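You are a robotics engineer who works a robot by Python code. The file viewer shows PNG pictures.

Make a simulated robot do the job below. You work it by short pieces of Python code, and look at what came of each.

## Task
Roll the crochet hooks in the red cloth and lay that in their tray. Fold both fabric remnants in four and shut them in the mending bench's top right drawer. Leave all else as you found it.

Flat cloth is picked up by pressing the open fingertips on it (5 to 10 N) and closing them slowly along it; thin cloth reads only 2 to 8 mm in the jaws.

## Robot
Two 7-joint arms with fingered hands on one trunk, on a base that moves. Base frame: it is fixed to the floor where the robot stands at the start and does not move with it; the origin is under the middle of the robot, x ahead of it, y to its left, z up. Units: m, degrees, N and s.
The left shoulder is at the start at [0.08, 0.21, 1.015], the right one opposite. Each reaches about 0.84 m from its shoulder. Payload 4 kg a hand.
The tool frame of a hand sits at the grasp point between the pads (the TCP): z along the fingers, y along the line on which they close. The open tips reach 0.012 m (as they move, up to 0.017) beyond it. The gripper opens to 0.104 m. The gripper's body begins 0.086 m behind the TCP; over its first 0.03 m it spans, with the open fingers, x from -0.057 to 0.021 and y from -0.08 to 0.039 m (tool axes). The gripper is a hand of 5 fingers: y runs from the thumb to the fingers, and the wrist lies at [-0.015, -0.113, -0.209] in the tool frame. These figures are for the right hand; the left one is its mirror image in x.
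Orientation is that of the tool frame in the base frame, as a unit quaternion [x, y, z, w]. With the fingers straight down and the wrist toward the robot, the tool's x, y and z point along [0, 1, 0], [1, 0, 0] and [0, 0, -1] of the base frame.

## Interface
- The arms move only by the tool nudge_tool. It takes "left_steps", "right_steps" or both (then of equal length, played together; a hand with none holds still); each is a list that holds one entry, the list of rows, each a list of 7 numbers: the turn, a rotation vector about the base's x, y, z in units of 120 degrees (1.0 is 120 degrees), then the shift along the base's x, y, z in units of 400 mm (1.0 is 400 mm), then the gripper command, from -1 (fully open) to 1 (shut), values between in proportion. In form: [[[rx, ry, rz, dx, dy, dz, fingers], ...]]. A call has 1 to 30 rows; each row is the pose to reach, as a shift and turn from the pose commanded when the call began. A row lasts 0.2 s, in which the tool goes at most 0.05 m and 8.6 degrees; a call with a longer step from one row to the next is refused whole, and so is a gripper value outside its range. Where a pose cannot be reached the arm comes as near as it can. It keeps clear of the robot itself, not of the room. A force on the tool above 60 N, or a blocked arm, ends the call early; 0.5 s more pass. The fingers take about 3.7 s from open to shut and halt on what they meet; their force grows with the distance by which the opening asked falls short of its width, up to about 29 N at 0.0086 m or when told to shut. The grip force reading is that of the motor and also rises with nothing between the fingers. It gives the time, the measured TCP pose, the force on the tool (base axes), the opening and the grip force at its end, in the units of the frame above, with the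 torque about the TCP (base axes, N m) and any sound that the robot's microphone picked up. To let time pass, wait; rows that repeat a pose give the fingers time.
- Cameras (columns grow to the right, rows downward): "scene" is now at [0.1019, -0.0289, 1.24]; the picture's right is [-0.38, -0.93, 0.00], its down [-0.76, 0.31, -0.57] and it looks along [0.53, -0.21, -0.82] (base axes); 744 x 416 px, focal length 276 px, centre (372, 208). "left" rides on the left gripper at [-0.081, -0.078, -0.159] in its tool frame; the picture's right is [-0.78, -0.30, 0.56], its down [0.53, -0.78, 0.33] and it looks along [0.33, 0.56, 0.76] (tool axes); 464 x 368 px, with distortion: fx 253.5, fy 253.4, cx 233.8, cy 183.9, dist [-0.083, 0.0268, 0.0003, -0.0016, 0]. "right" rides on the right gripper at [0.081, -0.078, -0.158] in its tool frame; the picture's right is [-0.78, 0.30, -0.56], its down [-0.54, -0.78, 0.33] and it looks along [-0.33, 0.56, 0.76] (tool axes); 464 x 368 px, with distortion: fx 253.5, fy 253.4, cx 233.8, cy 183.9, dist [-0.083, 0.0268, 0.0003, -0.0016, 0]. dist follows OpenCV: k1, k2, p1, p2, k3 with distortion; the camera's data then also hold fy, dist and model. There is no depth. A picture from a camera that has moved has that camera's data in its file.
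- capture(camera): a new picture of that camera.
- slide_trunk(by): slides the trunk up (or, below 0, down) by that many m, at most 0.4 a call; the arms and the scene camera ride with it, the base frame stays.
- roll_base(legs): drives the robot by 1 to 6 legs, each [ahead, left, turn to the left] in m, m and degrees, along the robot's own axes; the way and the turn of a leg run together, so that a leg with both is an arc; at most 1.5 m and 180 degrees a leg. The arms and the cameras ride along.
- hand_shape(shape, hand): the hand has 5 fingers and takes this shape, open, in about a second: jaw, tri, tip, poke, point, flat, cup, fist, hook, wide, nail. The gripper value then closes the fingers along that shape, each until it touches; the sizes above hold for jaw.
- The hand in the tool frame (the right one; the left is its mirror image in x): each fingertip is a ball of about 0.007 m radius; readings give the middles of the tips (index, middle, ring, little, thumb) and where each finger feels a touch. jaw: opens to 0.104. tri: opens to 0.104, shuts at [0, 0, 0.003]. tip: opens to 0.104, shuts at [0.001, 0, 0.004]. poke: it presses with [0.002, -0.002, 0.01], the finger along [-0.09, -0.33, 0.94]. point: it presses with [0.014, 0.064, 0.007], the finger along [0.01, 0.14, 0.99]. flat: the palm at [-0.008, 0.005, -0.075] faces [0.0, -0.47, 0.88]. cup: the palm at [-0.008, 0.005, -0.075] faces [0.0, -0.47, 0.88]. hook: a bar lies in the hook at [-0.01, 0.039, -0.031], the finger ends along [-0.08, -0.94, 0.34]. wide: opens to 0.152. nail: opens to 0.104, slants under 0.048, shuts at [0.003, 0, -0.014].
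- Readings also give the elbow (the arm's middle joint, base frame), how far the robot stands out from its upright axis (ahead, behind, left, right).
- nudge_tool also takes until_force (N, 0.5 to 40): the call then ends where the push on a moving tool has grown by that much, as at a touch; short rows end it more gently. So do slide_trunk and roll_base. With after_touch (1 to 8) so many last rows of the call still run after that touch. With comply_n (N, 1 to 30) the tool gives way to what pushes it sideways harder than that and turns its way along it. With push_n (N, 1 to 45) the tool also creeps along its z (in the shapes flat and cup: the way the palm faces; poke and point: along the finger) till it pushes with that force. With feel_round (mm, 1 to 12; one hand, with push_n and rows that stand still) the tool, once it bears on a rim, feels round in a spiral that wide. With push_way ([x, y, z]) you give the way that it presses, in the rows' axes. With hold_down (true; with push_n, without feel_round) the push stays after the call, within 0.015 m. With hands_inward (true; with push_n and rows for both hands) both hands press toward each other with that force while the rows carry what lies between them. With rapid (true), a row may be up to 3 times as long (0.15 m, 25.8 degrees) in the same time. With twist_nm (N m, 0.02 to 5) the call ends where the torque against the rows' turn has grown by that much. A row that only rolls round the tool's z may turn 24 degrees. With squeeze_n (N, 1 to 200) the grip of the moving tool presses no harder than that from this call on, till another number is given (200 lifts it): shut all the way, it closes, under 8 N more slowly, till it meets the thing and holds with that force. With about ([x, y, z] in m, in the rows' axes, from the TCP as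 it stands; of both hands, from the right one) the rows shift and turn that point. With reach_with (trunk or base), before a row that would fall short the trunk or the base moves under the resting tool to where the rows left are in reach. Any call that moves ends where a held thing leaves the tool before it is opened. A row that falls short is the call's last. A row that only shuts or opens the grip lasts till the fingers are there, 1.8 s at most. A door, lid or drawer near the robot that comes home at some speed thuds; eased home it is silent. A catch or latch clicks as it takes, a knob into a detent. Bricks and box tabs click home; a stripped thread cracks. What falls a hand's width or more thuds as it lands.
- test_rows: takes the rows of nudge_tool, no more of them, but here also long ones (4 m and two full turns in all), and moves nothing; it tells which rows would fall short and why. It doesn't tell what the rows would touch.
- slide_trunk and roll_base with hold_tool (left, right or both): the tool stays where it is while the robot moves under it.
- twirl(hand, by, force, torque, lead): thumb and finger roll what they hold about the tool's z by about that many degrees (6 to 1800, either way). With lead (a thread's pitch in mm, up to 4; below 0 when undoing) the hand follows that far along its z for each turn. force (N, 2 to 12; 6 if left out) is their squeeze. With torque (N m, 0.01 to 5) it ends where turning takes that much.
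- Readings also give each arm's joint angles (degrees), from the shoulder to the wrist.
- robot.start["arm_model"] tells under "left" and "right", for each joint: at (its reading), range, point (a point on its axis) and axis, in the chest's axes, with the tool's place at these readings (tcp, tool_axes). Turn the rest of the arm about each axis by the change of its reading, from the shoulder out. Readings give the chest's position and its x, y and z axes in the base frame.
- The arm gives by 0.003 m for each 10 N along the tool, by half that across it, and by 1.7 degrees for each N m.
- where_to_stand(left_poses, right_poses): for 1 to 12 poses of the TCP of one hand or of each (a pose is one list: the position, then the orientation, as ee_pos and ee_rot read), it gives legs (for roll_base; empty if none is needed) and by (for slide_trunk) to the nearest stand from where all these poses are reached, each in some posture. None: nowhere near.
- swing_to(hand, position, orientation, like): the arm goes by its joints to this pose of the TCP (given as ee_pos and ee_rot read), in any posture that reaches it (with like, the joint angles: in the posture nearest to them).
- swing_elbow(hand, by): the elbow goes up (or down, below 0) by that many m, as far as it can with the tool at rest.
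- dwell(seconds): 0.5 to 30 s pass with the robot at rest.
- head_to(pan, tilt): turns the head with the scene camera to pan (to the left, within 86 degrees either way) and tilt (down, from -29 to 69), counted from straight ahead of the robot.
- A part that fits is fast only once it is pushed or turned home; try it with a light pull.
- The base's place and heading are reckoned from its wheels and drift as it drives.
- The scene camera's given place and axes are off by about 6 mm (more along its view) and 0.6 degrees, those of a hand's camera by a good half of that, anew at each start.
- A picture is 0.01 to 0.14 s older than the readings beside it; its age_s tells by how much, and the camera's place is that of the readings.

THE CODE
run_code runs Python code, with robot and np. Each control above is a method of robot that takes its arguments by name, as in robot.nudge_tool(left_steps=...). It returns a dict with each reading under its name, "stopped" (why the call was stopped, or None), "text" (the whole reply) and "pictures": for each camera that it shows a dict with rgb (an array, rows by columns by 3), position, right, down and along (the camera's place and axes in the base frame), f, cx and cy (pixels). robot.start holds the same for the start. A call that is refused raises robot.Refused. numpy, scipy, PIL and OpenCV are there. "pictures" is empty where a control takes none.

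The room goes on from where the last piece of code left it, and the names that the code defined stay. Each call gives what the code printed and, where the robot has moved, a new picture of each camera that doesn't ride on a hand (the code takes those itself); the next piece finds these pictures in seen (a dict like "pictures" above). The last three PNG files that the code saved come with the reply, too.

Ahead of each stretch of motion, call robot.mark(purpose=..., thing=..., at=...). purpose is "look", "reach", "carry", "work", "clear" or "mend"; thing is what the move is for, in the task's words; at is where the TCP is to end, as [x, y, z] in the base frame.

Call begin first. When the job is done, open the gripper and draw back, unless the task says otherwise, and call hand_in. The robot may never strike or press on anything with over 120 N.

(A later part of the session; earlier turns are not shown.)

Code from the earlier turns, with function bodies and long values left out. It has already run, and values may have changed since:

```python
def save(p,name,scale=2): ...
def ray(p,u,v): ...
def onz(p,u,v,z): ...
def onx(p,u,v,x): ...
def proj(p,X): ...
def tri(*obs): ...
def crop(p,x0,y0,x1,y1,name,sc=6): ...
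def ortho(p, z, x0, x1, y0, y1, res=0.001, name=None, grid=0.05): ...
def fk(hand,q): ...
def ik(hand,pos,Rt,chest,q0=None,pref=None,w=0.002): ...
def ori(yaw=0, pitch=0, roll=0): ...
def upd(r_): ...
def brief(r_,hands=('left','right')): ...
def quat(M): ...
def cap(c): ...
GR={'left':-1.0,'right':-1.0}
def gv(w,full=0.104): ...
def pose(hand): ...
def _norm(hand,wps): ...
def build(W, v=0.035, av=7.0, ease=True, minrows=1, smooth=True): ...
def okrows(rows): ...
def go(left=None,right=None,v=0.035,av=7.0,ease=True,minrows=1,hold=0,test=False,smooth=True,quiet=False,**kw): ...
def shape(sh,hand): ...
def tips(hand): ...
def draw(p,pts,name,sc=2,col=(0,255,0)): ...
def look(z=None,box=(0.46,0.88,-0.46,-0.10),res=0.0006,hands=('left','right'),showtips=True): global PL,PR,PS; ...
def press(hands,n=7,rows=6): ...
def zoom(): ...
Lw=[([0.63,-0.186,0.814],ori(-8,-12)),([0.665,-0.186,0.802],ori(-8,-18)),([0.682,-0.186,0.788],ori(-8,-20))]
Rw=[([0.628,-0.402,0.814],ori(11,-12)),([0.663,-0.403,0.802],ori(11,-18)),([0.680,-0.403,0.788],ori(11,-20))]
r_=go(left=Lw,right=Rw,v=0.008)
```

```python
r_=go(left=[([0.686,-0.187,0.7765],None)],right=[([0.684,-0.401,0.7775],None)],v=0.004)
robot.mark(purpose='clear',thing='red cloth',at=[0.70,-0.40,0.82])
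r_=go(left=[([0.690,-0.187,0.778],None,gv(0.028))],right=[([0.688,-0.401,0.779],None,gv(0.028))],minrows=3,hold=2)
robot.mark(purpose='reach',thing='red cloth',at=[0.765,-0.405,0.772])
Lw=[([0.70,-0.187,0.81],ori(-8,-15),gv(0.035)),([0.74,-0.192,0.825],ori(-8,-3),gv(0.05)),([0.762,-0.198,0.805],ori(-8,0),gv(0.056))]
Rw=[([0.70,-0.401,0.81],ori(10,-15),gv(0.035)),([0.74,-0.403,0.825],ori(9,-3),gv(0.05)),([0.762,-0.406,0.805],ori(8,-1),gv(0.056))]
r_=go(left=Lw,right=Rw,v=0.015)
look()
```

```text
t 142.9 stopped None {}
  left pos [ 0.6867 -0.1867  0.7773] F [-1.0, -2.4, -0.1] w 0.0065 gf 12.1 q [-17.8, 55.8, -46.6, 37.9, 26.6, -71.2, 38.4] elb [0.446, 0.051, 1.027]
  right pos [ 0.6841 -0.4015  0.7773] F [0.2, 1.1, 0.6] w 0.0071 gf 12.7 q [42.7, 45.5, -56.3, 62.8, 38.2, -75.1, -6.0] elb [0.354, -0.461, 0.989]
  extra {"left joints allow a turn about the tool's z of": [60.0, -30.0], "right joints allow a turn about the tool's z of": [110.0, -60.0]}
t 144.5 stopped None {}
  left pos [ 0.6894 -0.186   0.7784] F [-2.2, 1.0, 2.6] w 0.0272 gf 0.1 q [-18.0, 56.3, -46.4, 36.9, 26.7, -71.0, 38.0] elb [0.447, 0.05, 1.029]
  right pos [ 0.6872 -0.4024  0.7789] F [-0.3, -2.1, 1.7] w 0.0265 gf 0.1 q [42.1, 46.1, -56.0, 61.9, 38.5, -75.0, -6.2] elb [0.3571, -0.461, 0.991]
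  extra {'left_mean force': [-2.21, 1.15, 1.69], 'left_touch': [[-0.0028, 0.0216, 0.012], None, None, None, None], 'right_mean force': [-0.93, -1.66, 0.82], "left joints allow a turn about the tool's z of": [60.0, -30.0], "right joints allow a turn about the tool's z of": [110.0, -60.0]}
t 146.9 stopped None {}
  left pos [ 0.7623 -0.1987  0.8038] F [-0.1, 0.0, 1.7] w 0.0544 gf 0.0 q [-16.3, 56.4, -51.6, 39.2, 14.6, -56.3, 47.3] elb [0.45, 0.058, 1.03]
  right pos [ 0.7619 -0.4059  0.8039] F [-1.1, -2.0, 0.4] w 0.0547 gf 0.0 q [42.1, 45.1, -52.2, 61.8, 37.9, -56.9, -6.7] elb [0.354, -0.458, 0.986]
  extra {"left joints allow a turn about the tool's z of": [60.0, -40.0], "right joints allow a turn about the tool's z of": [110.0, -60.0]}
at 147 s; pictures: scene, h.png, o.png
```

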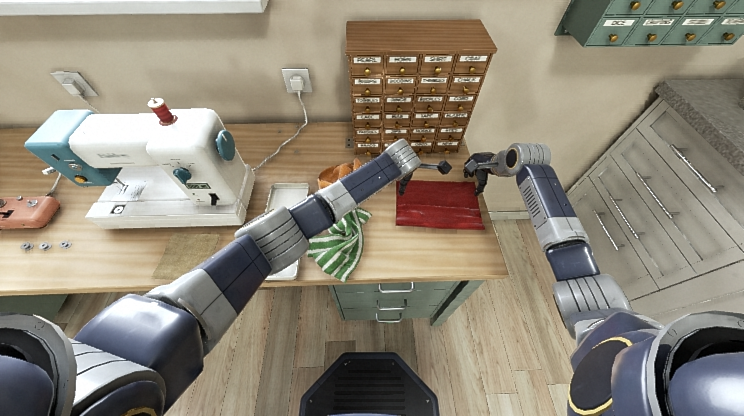

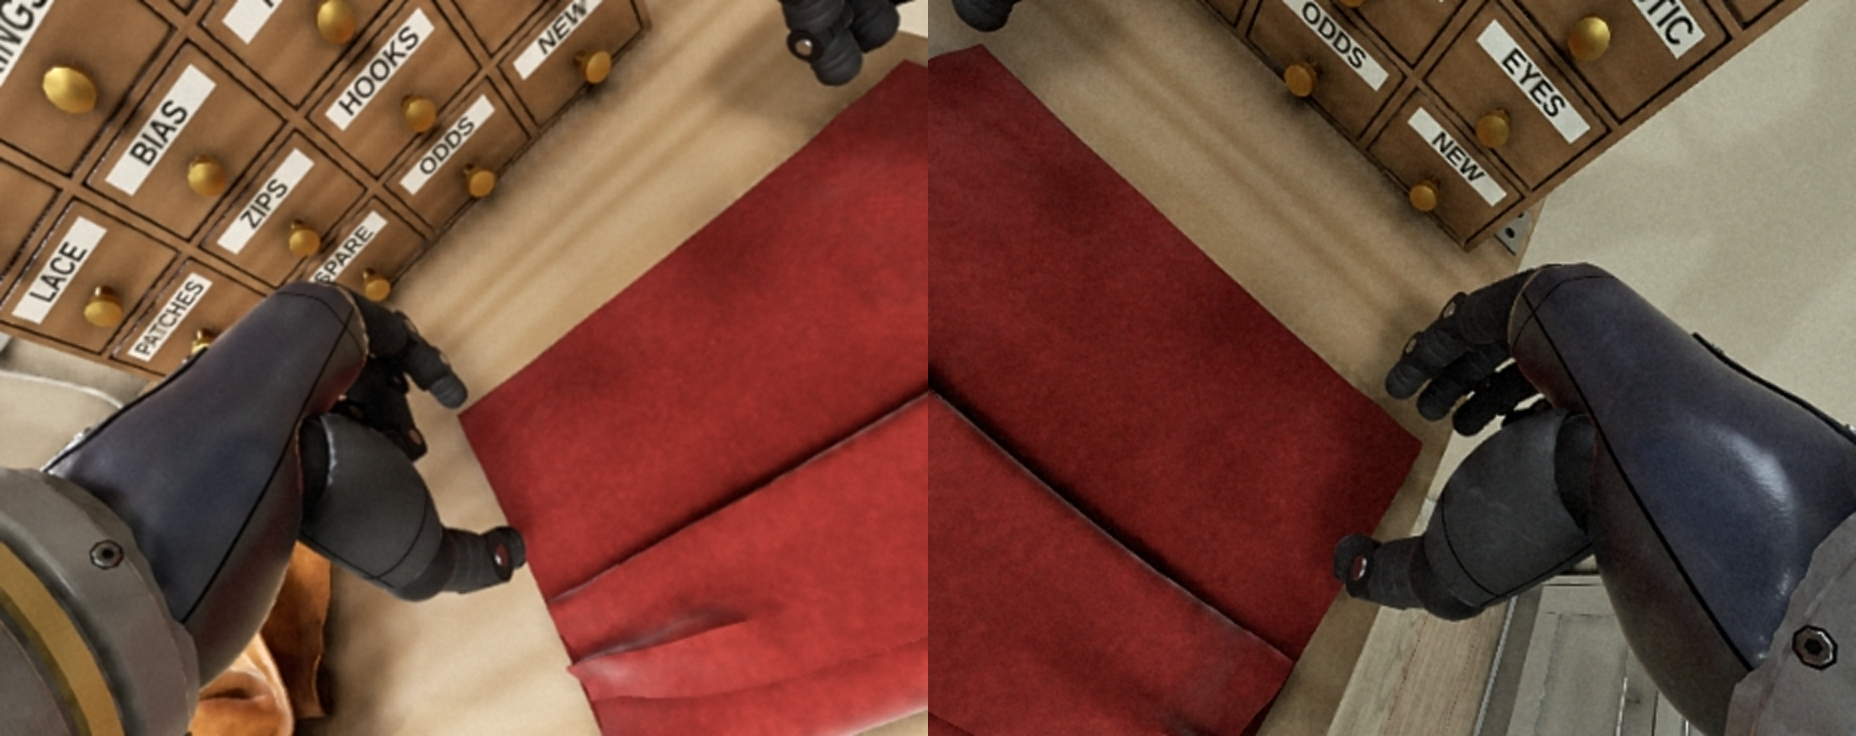

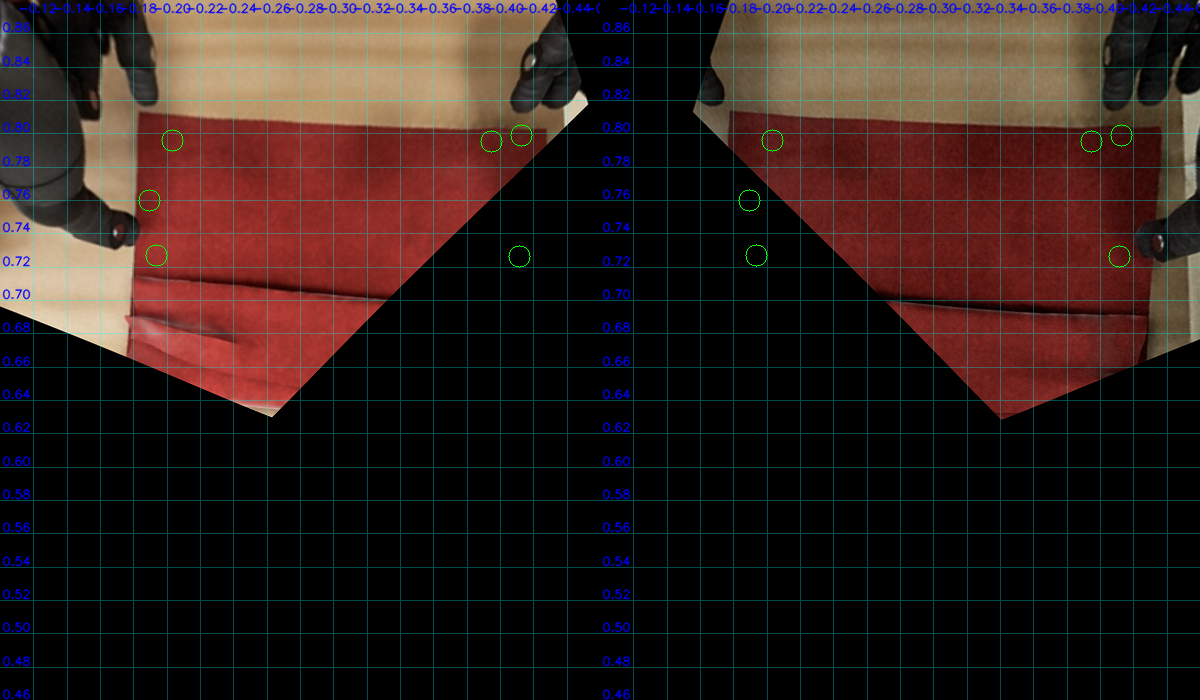

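```python
r_=go(left=[([0.775,-0.199,0.776],ori(-8,0),gv(0.044))],right=[([0.765,-0.409,0.776],ori(2,-1),gv(0.044))],v=0.008)
robot.mark(purpose='work',thing='red cloth',at=[0.64,-0.405,0.79])
r_=press(['left','right'],7,7)
r_=go(left=[(None,None,1.0)],right=[(None,None,1.0)],minrows=12,ease=False,hold=1,push_n=7,squeeze_n=12)
print(r_['left_fingertips'],r_['right_fingertips'])
look();zoom()
```

```text
t 148.5 stopped None {}
  left pos [ 0.7746 -0.199   0.7763] F [-0.6, 0.0, 1.6] w 0.0442 gf 0.0 q [-20.0, 57.9, -50.5, 28.5, 15.5, -48.8, 46.4] elb [0.45, 0.041, 1.036]
  right pos [ 0.765  -0.4092  0.7765] F [0.2, -1.2, -0.1] w 0.0442 gf 0.0 q [40.4, 42.9, -51.8, 58.8, 32.3, -52.4, -0.1] elb [0.352, -0.448, 0.978]
  extra {"left joints allow a turn about the tool's z of": [50.0, -20.0], "right joints allow a turn about the tool's z of": [100.0, -60.0]}
t 150.6 stopped None {}
  left pos [ 0.7758 -0.1992  0.7715] F [-2.3, 1.6, 7.7] w 0.0415 gf 0.1 q [-20.8, 58.0, -50.4, 26.2, 15.2, -46.7, 46.8] elb [0.449, 0.037, 1.037]
  right pos [ 0.7657 -0.4093  0.772 ] F [-0.2, -1.0, 7.4] w 0.0445 gf 0.0 q [40.0, 42.7, -51.6, 57.5, 32.3, -50.8, -0.7] elb [0.352, -0.446, 0.978]
  extra {'left_mean force': [-1.09, 1.45, 5.07], 'left_touch': [[-0.003, 0.0303, 0.0128], None, None, None, [-0.004, -0.0342, 0.0125]], 'right_mean force': [0.12, -1.02, 5.01], "left joints allow a turn about the tool's z of": [40.0, -20.0], "right joints allow a turn about the tool's z of": [100.0, -60.0]}
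t 153.0 stopped stopped in row 4 (right hand): the held thing left the tool; the commanded pose is now the measured one {}
  left pos [ 0.7765 -0.2006  0.7717] F [-0.2, 1.3, 3.4] w 0.034 gf 0.0 q [-20.8, 58.0, -50.2, 26.4, 15.1, -46.8, 46.7] elb [0.449, 0.037, 1.037]
  right pos [ 0.7676 -0.4089  0.7723] F [-1.5, -1.1, 3.2] w 0.0279 gf 0.0 q [39.9, 42.7, -51.4, 57.5, 32.4, -50.7, -0.7] elb [0.353, -0.446, 0.978]
  extra {'left_mean force': [-0.79, 1.09, 6.24], 'right_mean force': [1.0, -0.29, 6.61], "left joints allow a turn about the tool's z of": [40.0, -20.0], "right joints allow a turn about the tool's z of": [100.0, -60.0], 'stopped in row 4 (right hand)': 'the held thing left the tool; the commanded pose is now the measured one'}
[[0.0007, 0.0247, 0.0043], [0.0084, -0.0036, -0.0478], [0.0253, -0.0064, -0.0563], [0.0373, -0.0058, -0.0628], [0.0, -0.026, 0.0031]] [[0.0058, 0.022, 0.0045], [-0.011, 0.0213, 0.0038], [-0.0275, 0.0223, 0.0001], [-0.042, 0.0247, -0.0123], [-0.0002, -0.0216, 0.0031]]
at 153 s; pictures: scene, h.png, o.png, c.png
```

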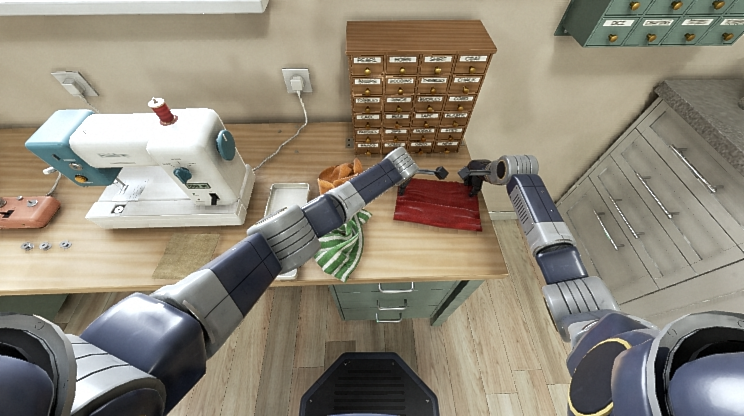

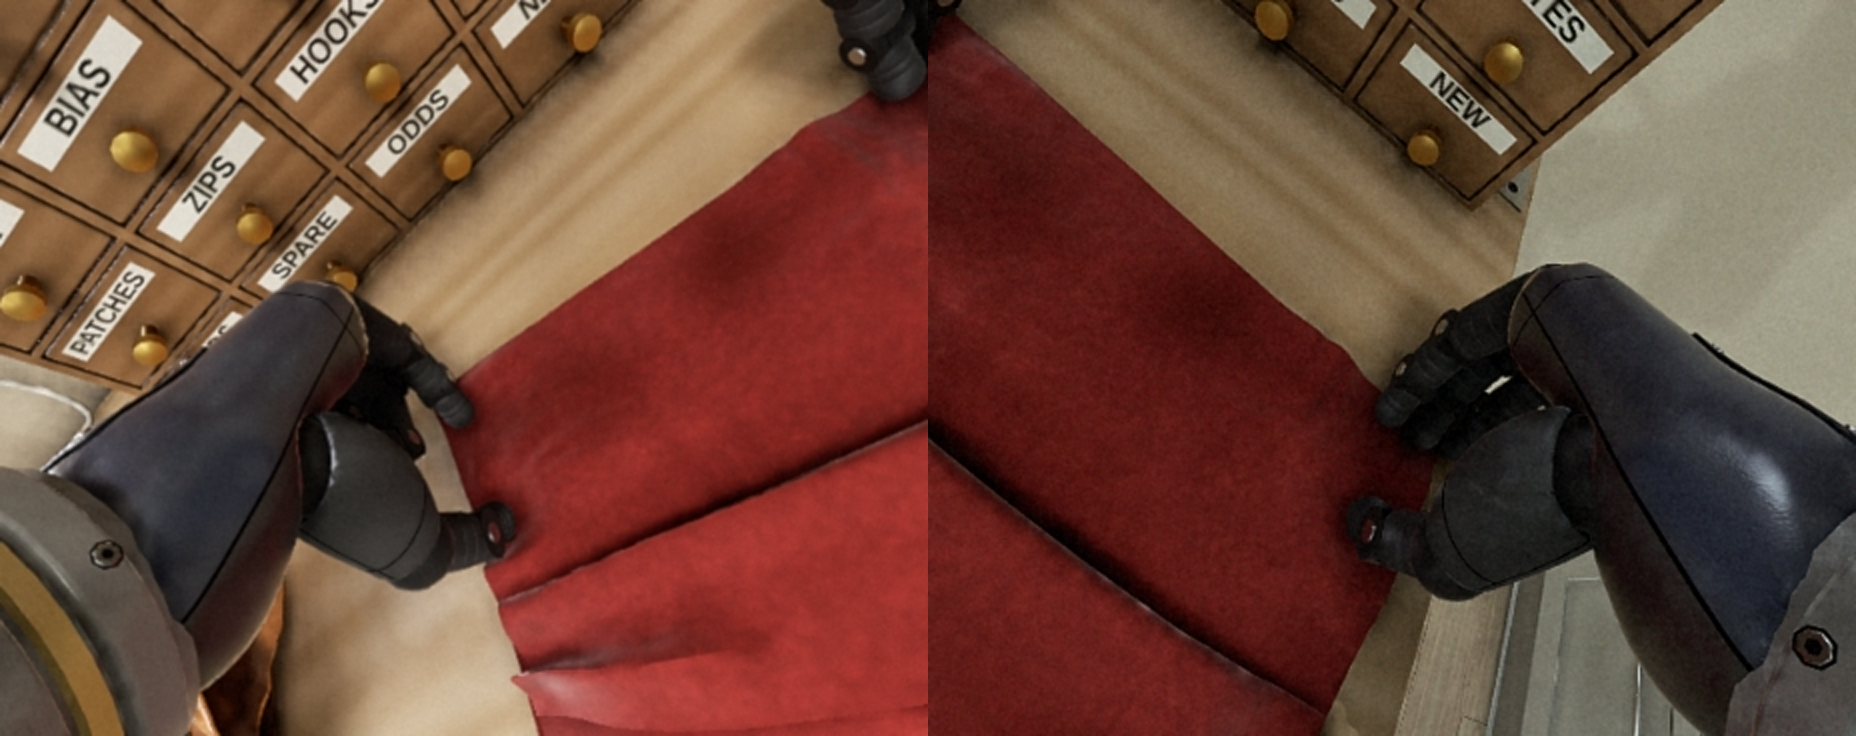

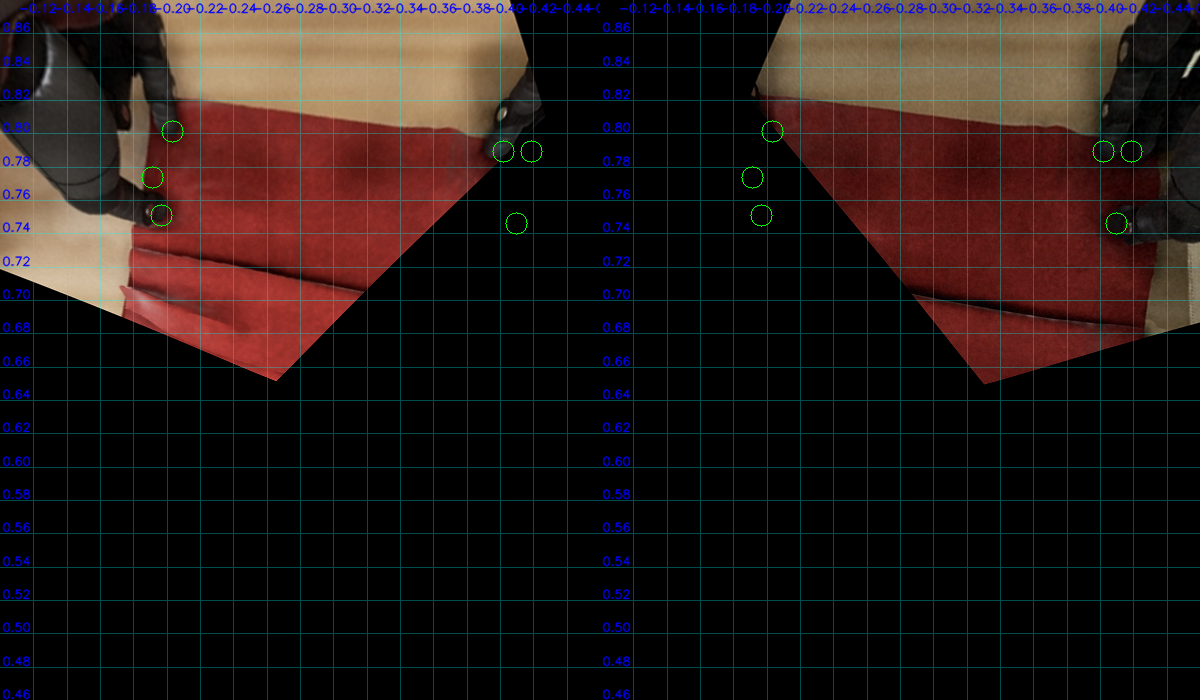

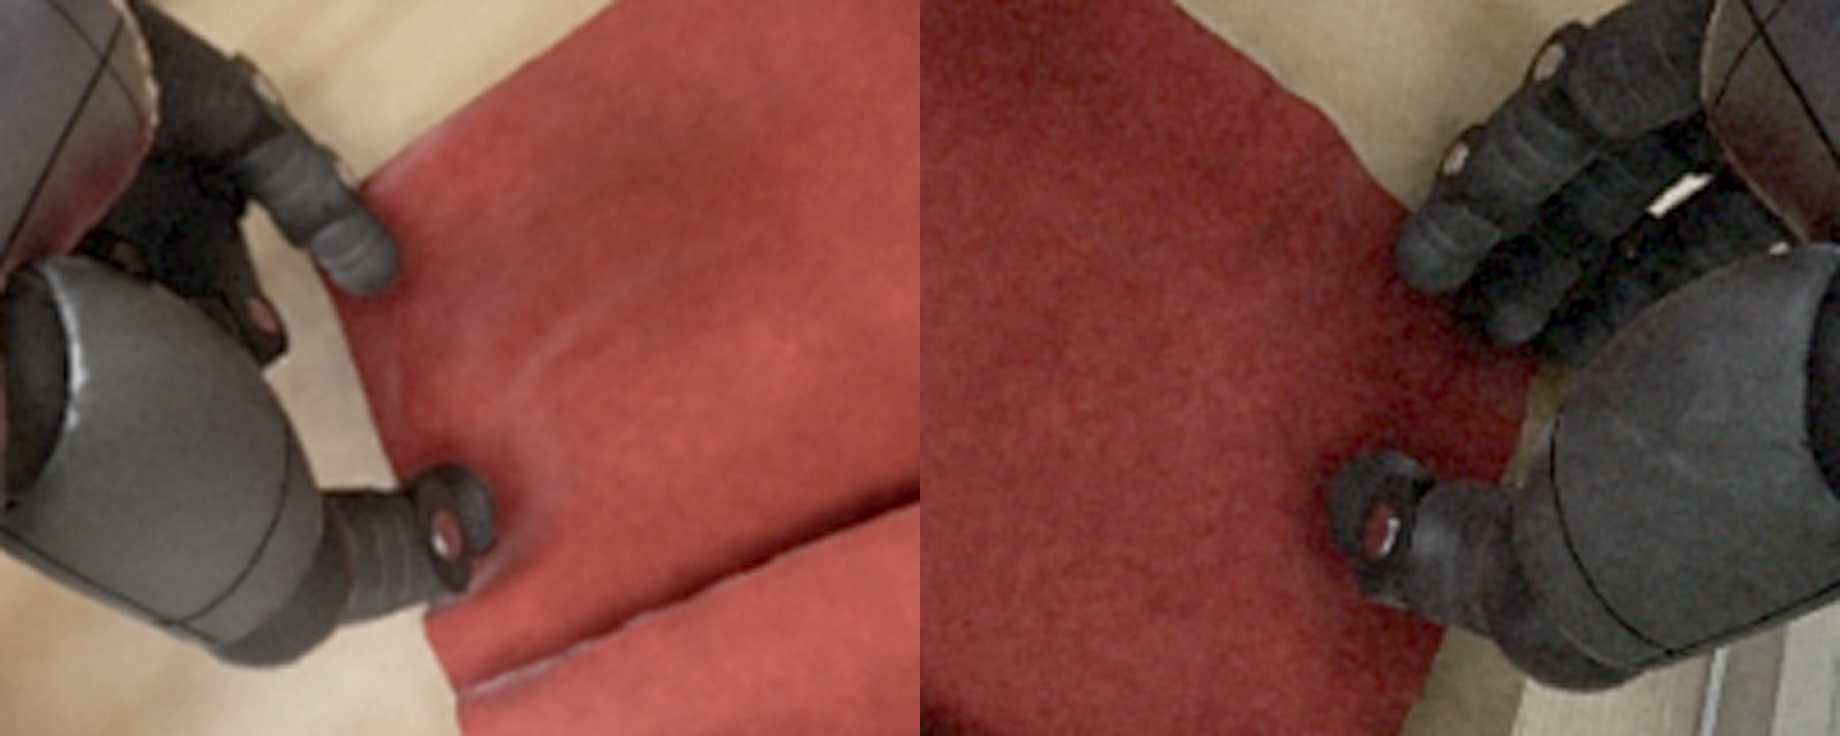

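```python
GR['left']=gv(0.034);GR['right']=gv(0.028)
r_=go(left=[(None,None,gv(0.014))],right=[(None,None,gv(0.014))],minrows=6,ease=False,hold=1,push_n=6)
print(r_['left_fingertips'],r_['right_fingertips'])
look();zoom()
```

```text
t 154.3 stopped stopped in row 1 (right hand): the held thing left the tool; the commanded pose is now the measured one {}
  left pos [ 0.7777 -0.201   0.7706] F [0.5, 0.8, 3.5] w 0.0153 gf 4.3 q [-21.2, 58.3, -50.1, 25.5, 15.3, -46.3, 46.6] elb [0.45, 0.035, 1.038]
  right pos [ 0.7678 -0.4095  0.7725] F [0.0, -2.5, 2.0] w 0.0252 gf 0.0 q [40.0, 42.6, -51.3, 57.6, 32.4, -50.6, -0.8] elb [0.352, -0.446, 0.977]
  extra {'left_touch': [[-0.0047, 0.0122, 0.0112], None, None, None, None], "left joints allow a turn about the tool's z of": [40.0, -20.0], "right joints allow a turn about the tool's z of": [100.0, -60.0], 'stopped in row 1 (right hand)': 'the held thing left the tool; the commanded pose is now the measured one'}
[[-0.0013, 0.0114, 0.0026], [0.0081, -0.0037, -0.0549], [0.0251, -0.0058, -0.0622], [0.0361, -0.0072, -0.0679], [-0.0003, -0.0117, 0.0021]] [[0.0067, 0.0208, 0.0037], [-0.0102, 0.02, 0.0036], [-0.028, 0.02, 0.0003], [-0.0431, 0.022, -0.0116], [-0.0001, -0.0212, 0.0034]]
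at 155 s; pictures: scene, h.png, o.png, c.png
```

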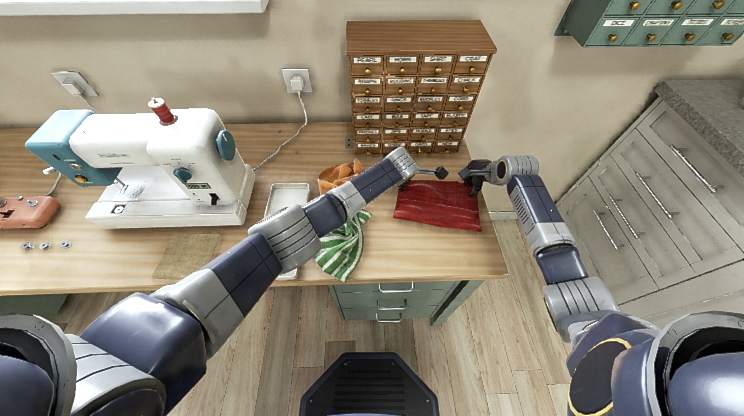

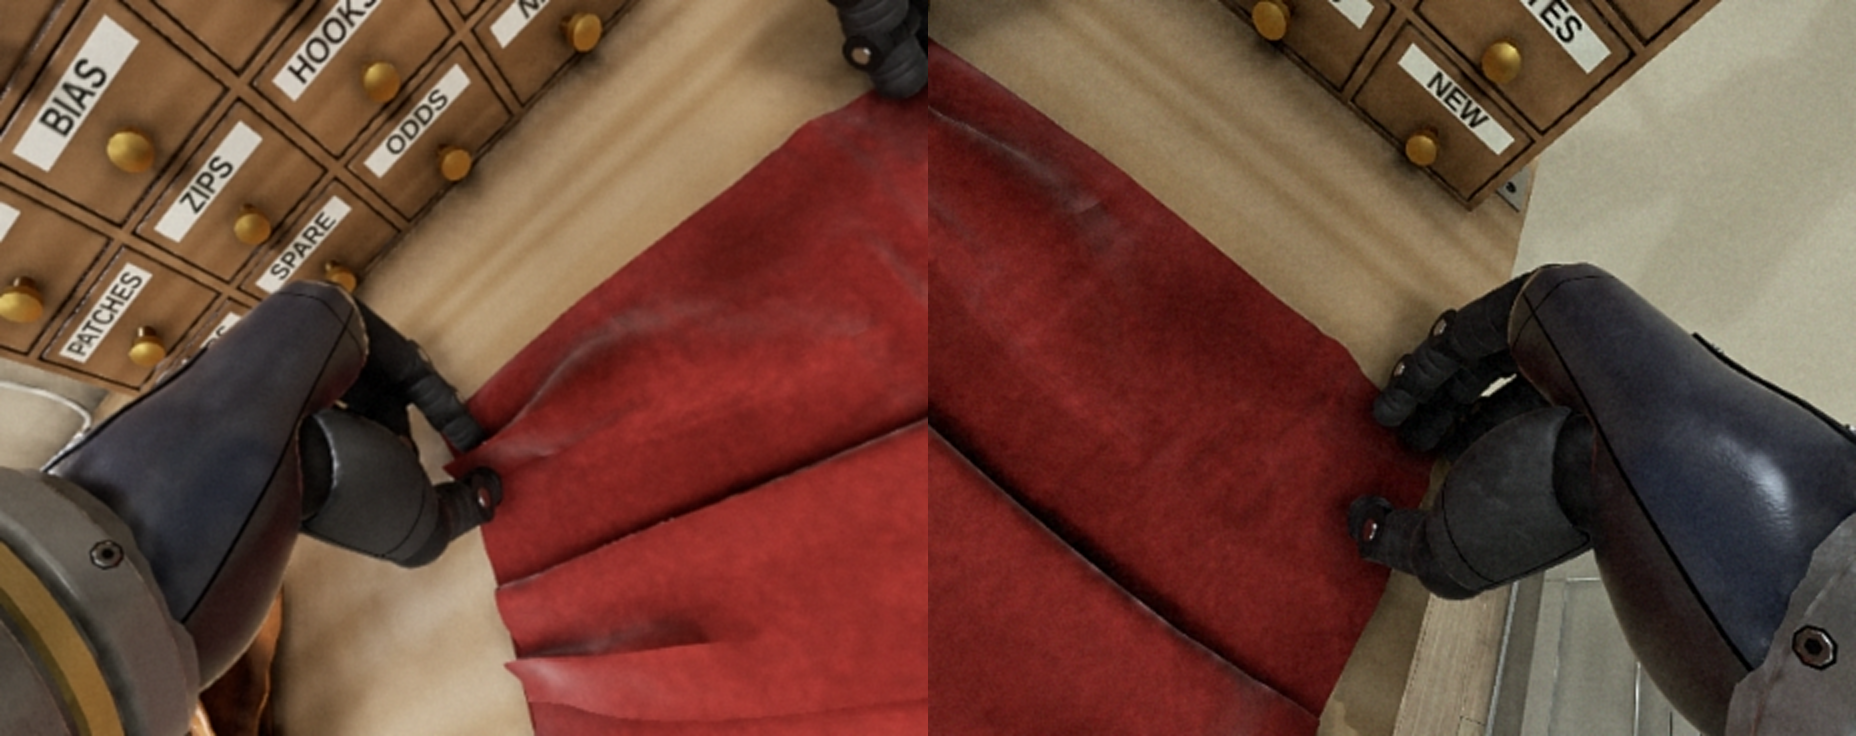

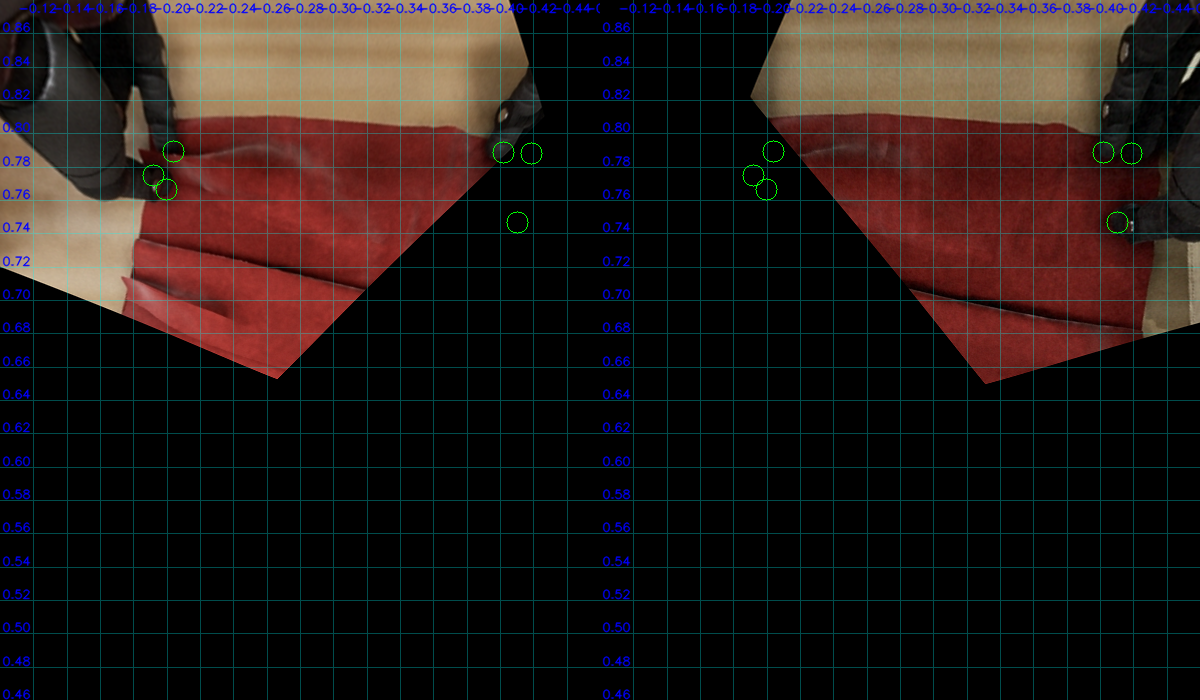

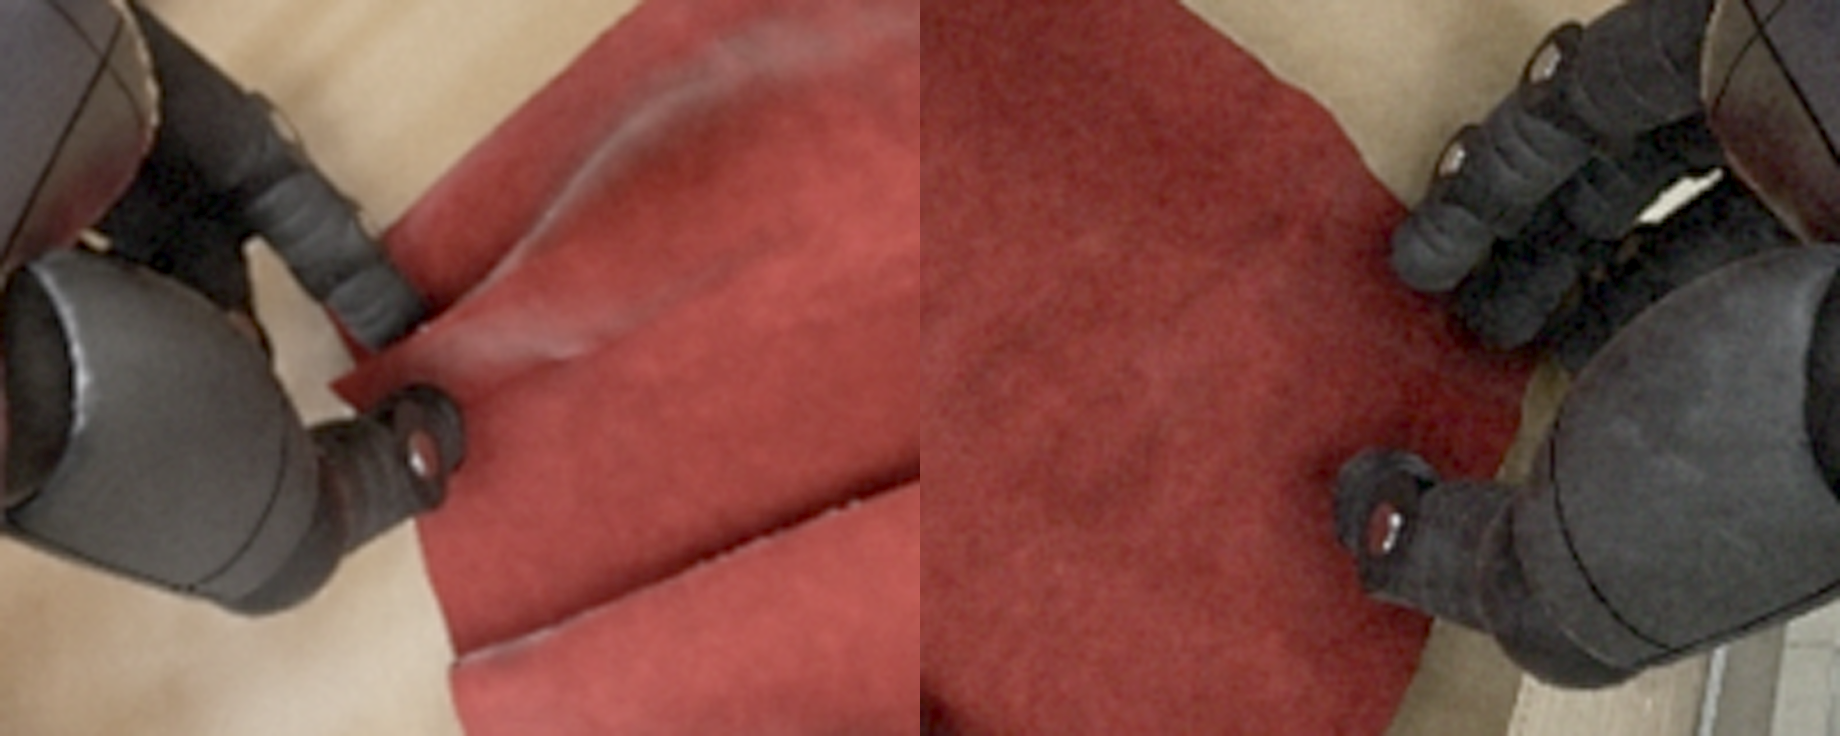

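```python
r_=go(left=[(None,None,1.0)],minrows=3,ease=False,hold=1,push_n=5,squeeze_n=12)
robot.mark(purpose='mend',thing='red cloth',at=[0.755,-0.413,0.772])
GR['right']=gv(0.026)
r_=go(right=[([0.765,-0.410,0.786],None,gv(0.035))],v=0.008)
shape('tip','right')
r_=go(right=[([0.755,-0.413,0.785],ori(0,0),gv(0.052))],minrows=3,hold=3)
r_=go(right=[([0.755,-0.413,0.775],None)],v=0.008)
r_=press(['right'],7,6)
r_=go(right=[(None,None,gv(0.016))],minrows=10,ease=False,hold=1,push_n=7,squeeze_n=12)
print(r_['left_fingertips'],r_['right_fingertips'])
look();zoom()
```

```text
t 156.3 stopped None {}
  left pos [ 0.7774 -0.201   0.7703] F [-0.6, 0.7, 3.4] w 0.0088 gf 12.0 q [-21.2, 58.3, -50.0, 25.4, 15.3, -46.4, 46.5] elb [0.45, 0.035, 1.038]
  extra {'left_mean force': [-0.8, 1.11, 5.18], 'left_touch': [None, None, None, None, [-0.0035, -0.0115, 0.0108]], 'right_mean force': [1.13, -2.06, 1.97], "left joints allow a turn about the tool's z of": [40.0, -20.0]}
t 157.1 stopped None {}
  right pos [ 0.7651 -0.4105  0.785 ] F [-0.2, -1.0, -0.5] w 0.035 gf 0.1 q [41.0, 42.7, -51.1, 60.3, 32.1, -53.1, -0.4] elb [0.35, -0.448, 0.978]
  extra {'left_touch': [None, None, None, None, [-0.0038, -0.0109, 0.011]], "right joints allow a turn about the tool's z of": [100.0, -60.0]}
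t 159.9 stopped None {}
  right pos [ 0.755  -0.4131  0.7852] F [0.2, -1.0, -0.1] w 0.0496 gf 0.1 q [42.5, 40.8, -51.3, 63.5, 29.0, -54.5, 2.4] elb [0.34, -0.447, 0.971]
  extra {'left_mean force': [-0.43, 0.6, 3.79], 'left_touch': [None, None, None, None, [-0.0039, -0.0108, 0.0113]], 'right_mean force': [0.22, -1.14, -0.18], "right joints allow a turn about the tool's z of": [100.0, -70.0]}
t 160.6 stopped None {}
  right pos [ 0.7547 -0.4128  0.7746] F [-0.3, -1.2, -0.1] w 0.0507 gf 0.1 q [42.2, 40.2, -51.3, 62.0, 28.8, -52.9, 2.0] elb [0.339, -0.444, 0.969]
  extra {'left_touch': [None, None, None, None, [-0.0037, -0.0108, 0.0117]], "right joints allow a turn about the tool's z of": [100.0, -70.0]}
t 162.3 stopped None {}
  right pos [ 0.7556 -0.4125  0.7721] F [-2.4, 0.2, 7.3] w 0.0507 gf 0.1 q [41.9, 40.0, -51.2, 61.4, 28.9, -51.9, 1.6] elb [0.339, -0.443, 0.969]
  extra {'left_mean force': [0.03, 0.61, 3.14], 'left_touch': [None, None, None, None, [-0.0037, -0.0101, 0.011]], 'right_mean force': [-1.89, -0.32, 5.68], 'right_touch': [[0.0032, 0.0348, 0.0121], None, None, None, None], "right joints allow a turn about the tool's z of": [100.0, -60.0]}
t 167.8 stopped None {}
  right pos [ 0.7572 -0.4125  0.7723] F [0.3, -0.7, 9.3] w 0.0139 gf 0.1 q [41.7, 40.1, -51.0, 61.0, 28.9, -51.6, 1.6] elb [0.34, -0.443, 0.969]
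  extra {'left_mean force': [0.01, 0.67, 2.86], 'left_touch': [None, None, None, None, [-0.0036, -0.0114, 0.0107]], 'right_mean force': [-0.53, -0.67, 6.69], 'right_touch': [[0.0024, 0.0156, 0.0132], None, None, None, [0.0035, -0.0191, 0.0118]], "right joints allow a turn about the tool's z of": [100.0, -60.0]}
[[-0.0026, 0.0069, 0.0017], [0.0079, -0.0029, -0.0582], [0.0249, -0.0039, -0.066], [0.0365, -0.0054, -0.0713], [-0.0008, -0.0089, 0.0017]] [[0.0009, 0.0149, 0.0044], [-0.0085, -0.0046, -0.0472], [-0.0254, -0.0072, -0.056], [-0.0348, -0.0086, -0.0627], [0.0003, -0.0145, 0.0027]]
at 168 s; pictures: scene, h.png, o.png, c.png
```

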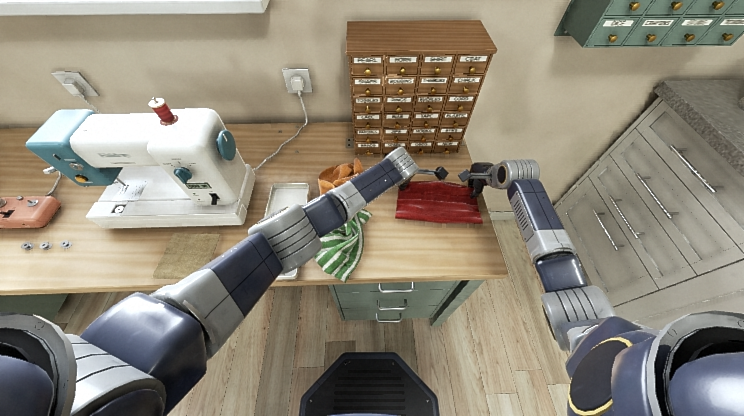

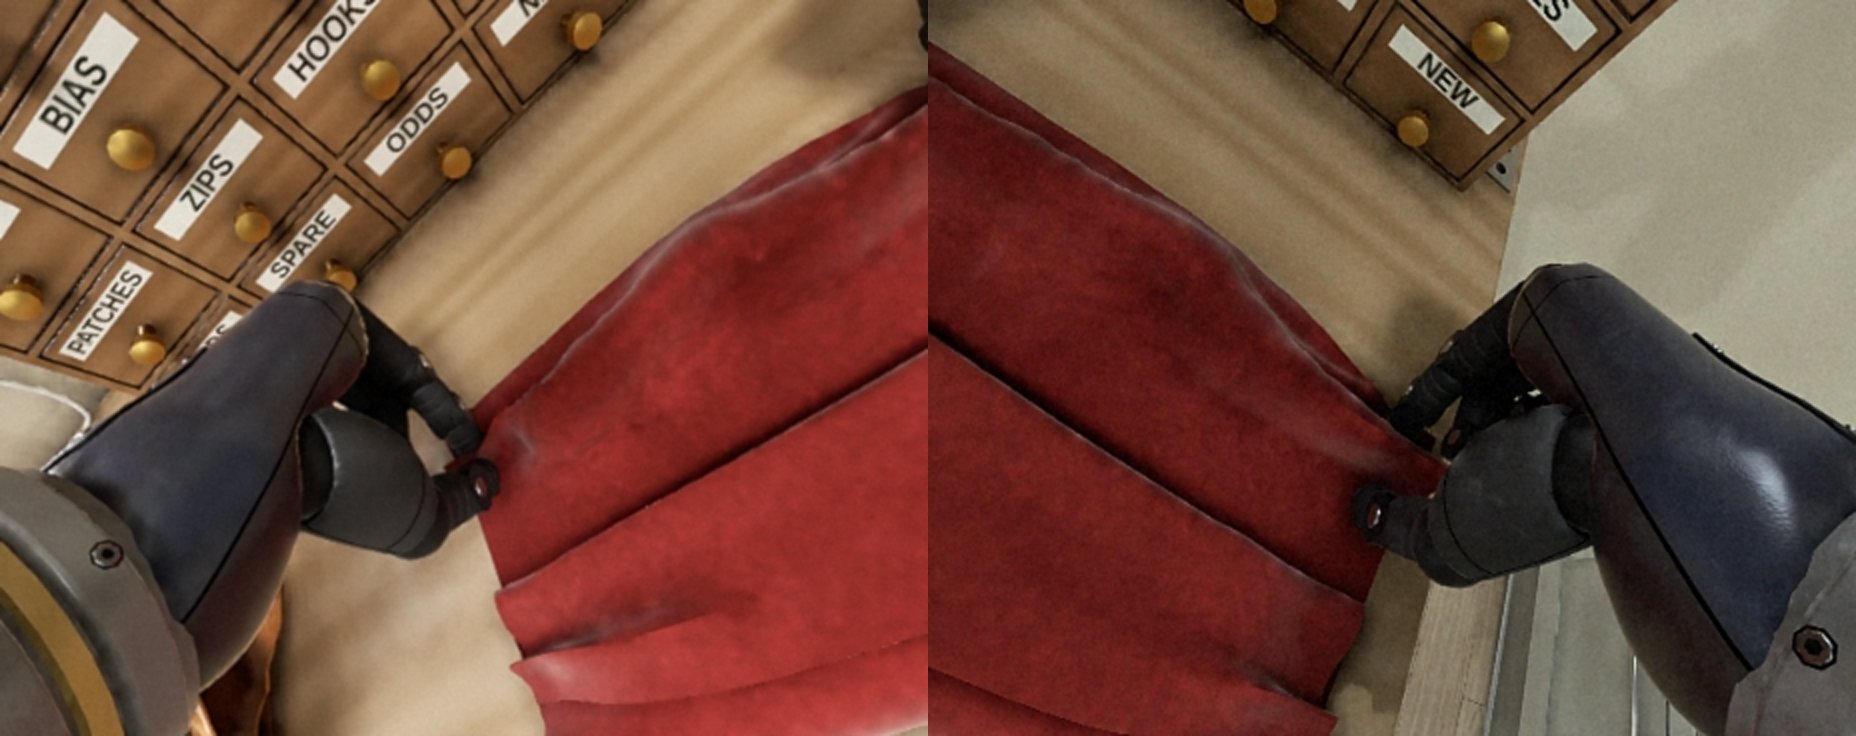

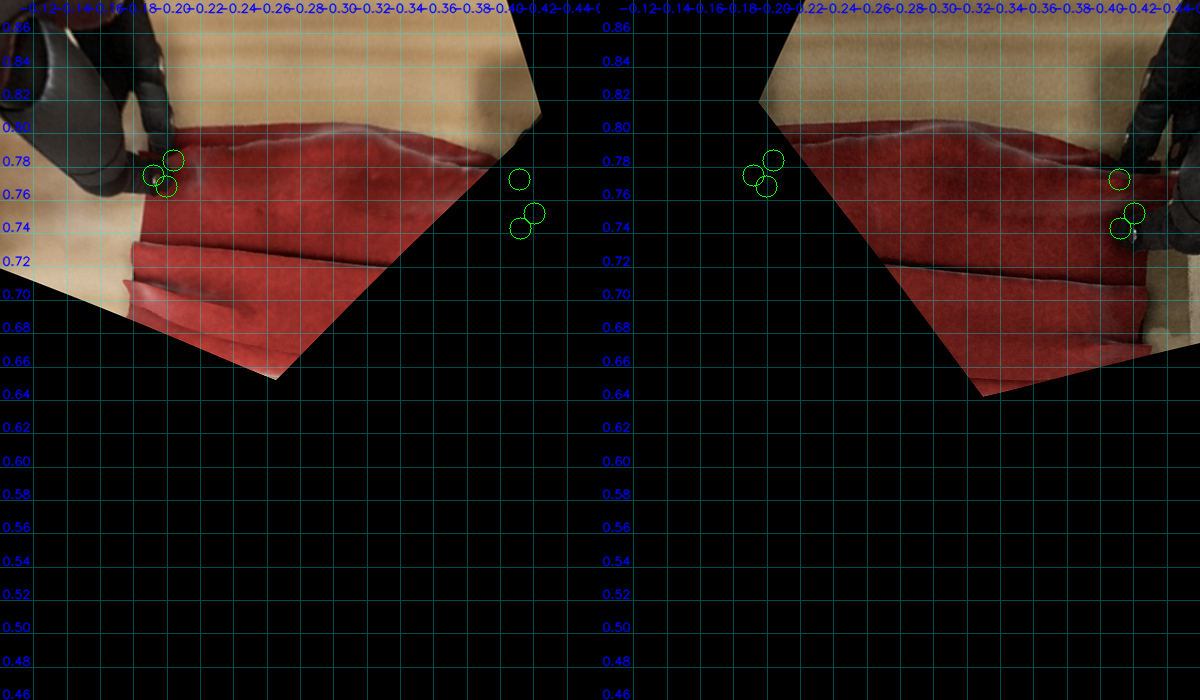

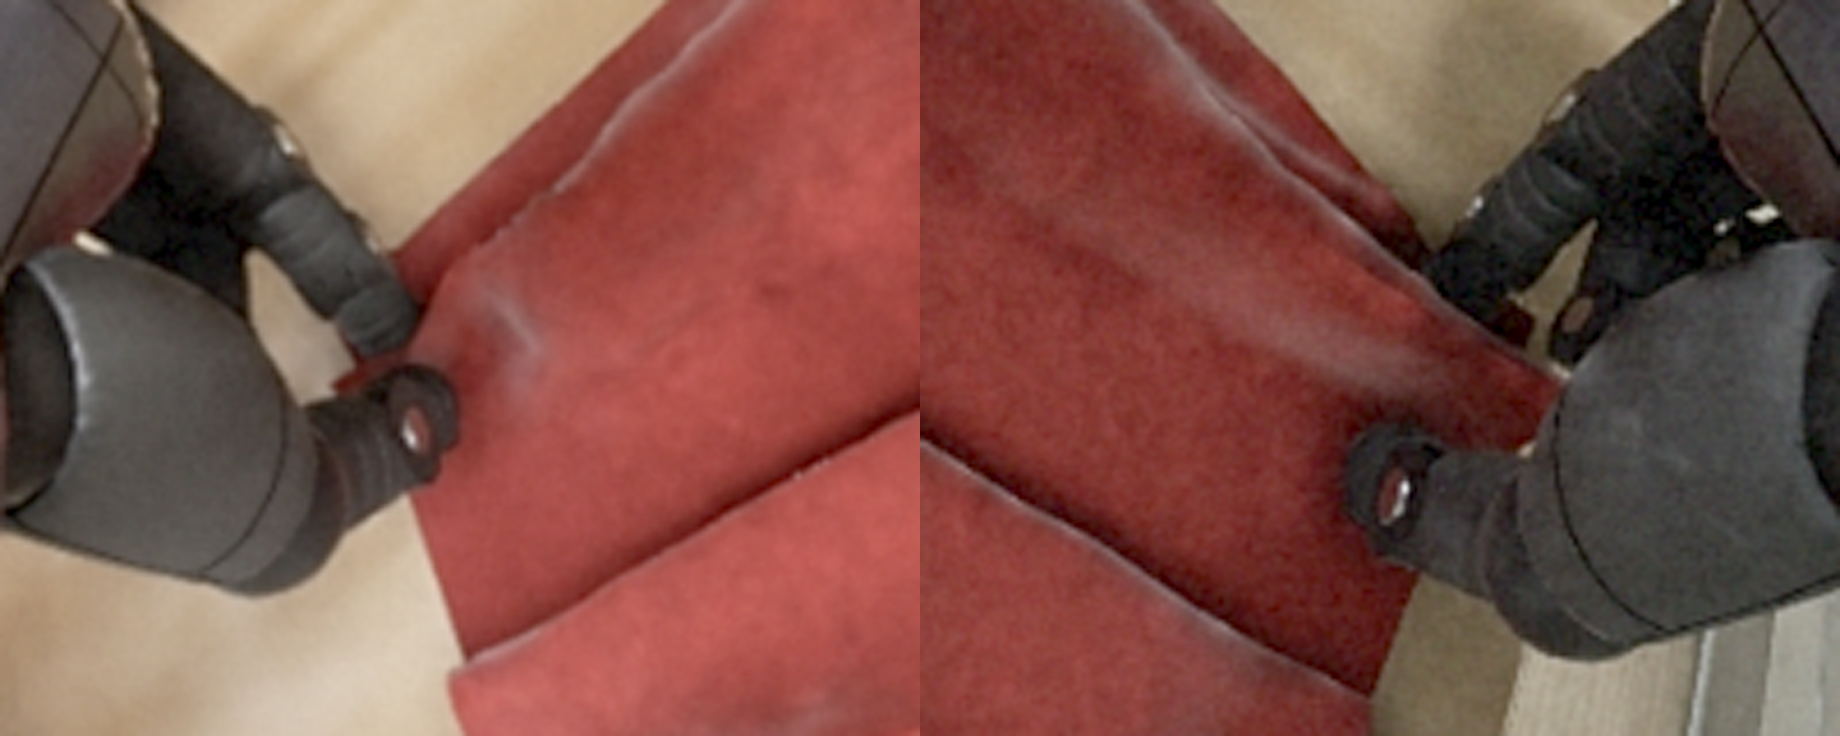

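```python
robot.mark(purpose='work',thing='red cloth',at=[0.65,-0.41,0.80])
r_=go(right=[(None,None,1.0)],minrows=3,ease=False,hold=1,push_n=5,squeeze_n=12)
Lw=[([0.770,-0.200,0.79],None),([0.745,-0.198,0.815],ori(-8,6)),([0.71,-0.196,0.822],ori(-8,12))]
Rw=[([0.750,-0.413,0.79],None),([0.725,-0.413,0.815],ori(0,6)),([0.69,-0.413,0.822],ori(0,12))]
r_=go(left=Lw,right=Rw,v=0.008)
look();zoom()
```

```text
t 169.8 stopped None {}
  right pos [ 0.7554 -0.4134  0.7703] F [-0.8, -2.5, 5.0] w 0.0119 gf 11.5 q [41.8, 40.0, -51.0, 61.0, 28.8, -51.8, 1.5] elb [0.34, -0.443, 0.969]
  extra {'left_mean force': [-0.13, 1.05, 2.91], 'left_touch': [None, None, None, None, [-0.0046, -0.0113, 0.0109]], 'right_mean force': [-1.21, -2.47, 4.26], 'right_touch': [None, None, None, None, [0.0039, -0.0112, 0.01]], "right joints allow a turn about the tool's z of": [100.0, -60.0]}
t 172.9 stopped None {}
  left pos [ 0.7096 -0.1964  0.8209] F [-0.1, -0.9, 0.6] w 0.0088 gf 11.9 q [-8.1, 42.3, -56.9, 65.8, -6.5, -62.1, 59.6] elb [0.406, 0.1, 0.977]
  right pos [ 0.6895 -0.4119  0.8179] F [-1.5, -1.7, -0.7] w 0.0116 gf 12.3 q [60.7, 20.3, -52.4, 89.6, 22.2, -53.2, -7.9] elb [0.245, -0.398, 0.921]
  extra {"left joints allow a turn about the tool's z of": [120.0, -80.0], "right joints allow a turn about the tool's z of": [180.0, -170.0]}
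at 173 s; pictures: scene, h.png, o.png, c.png
```

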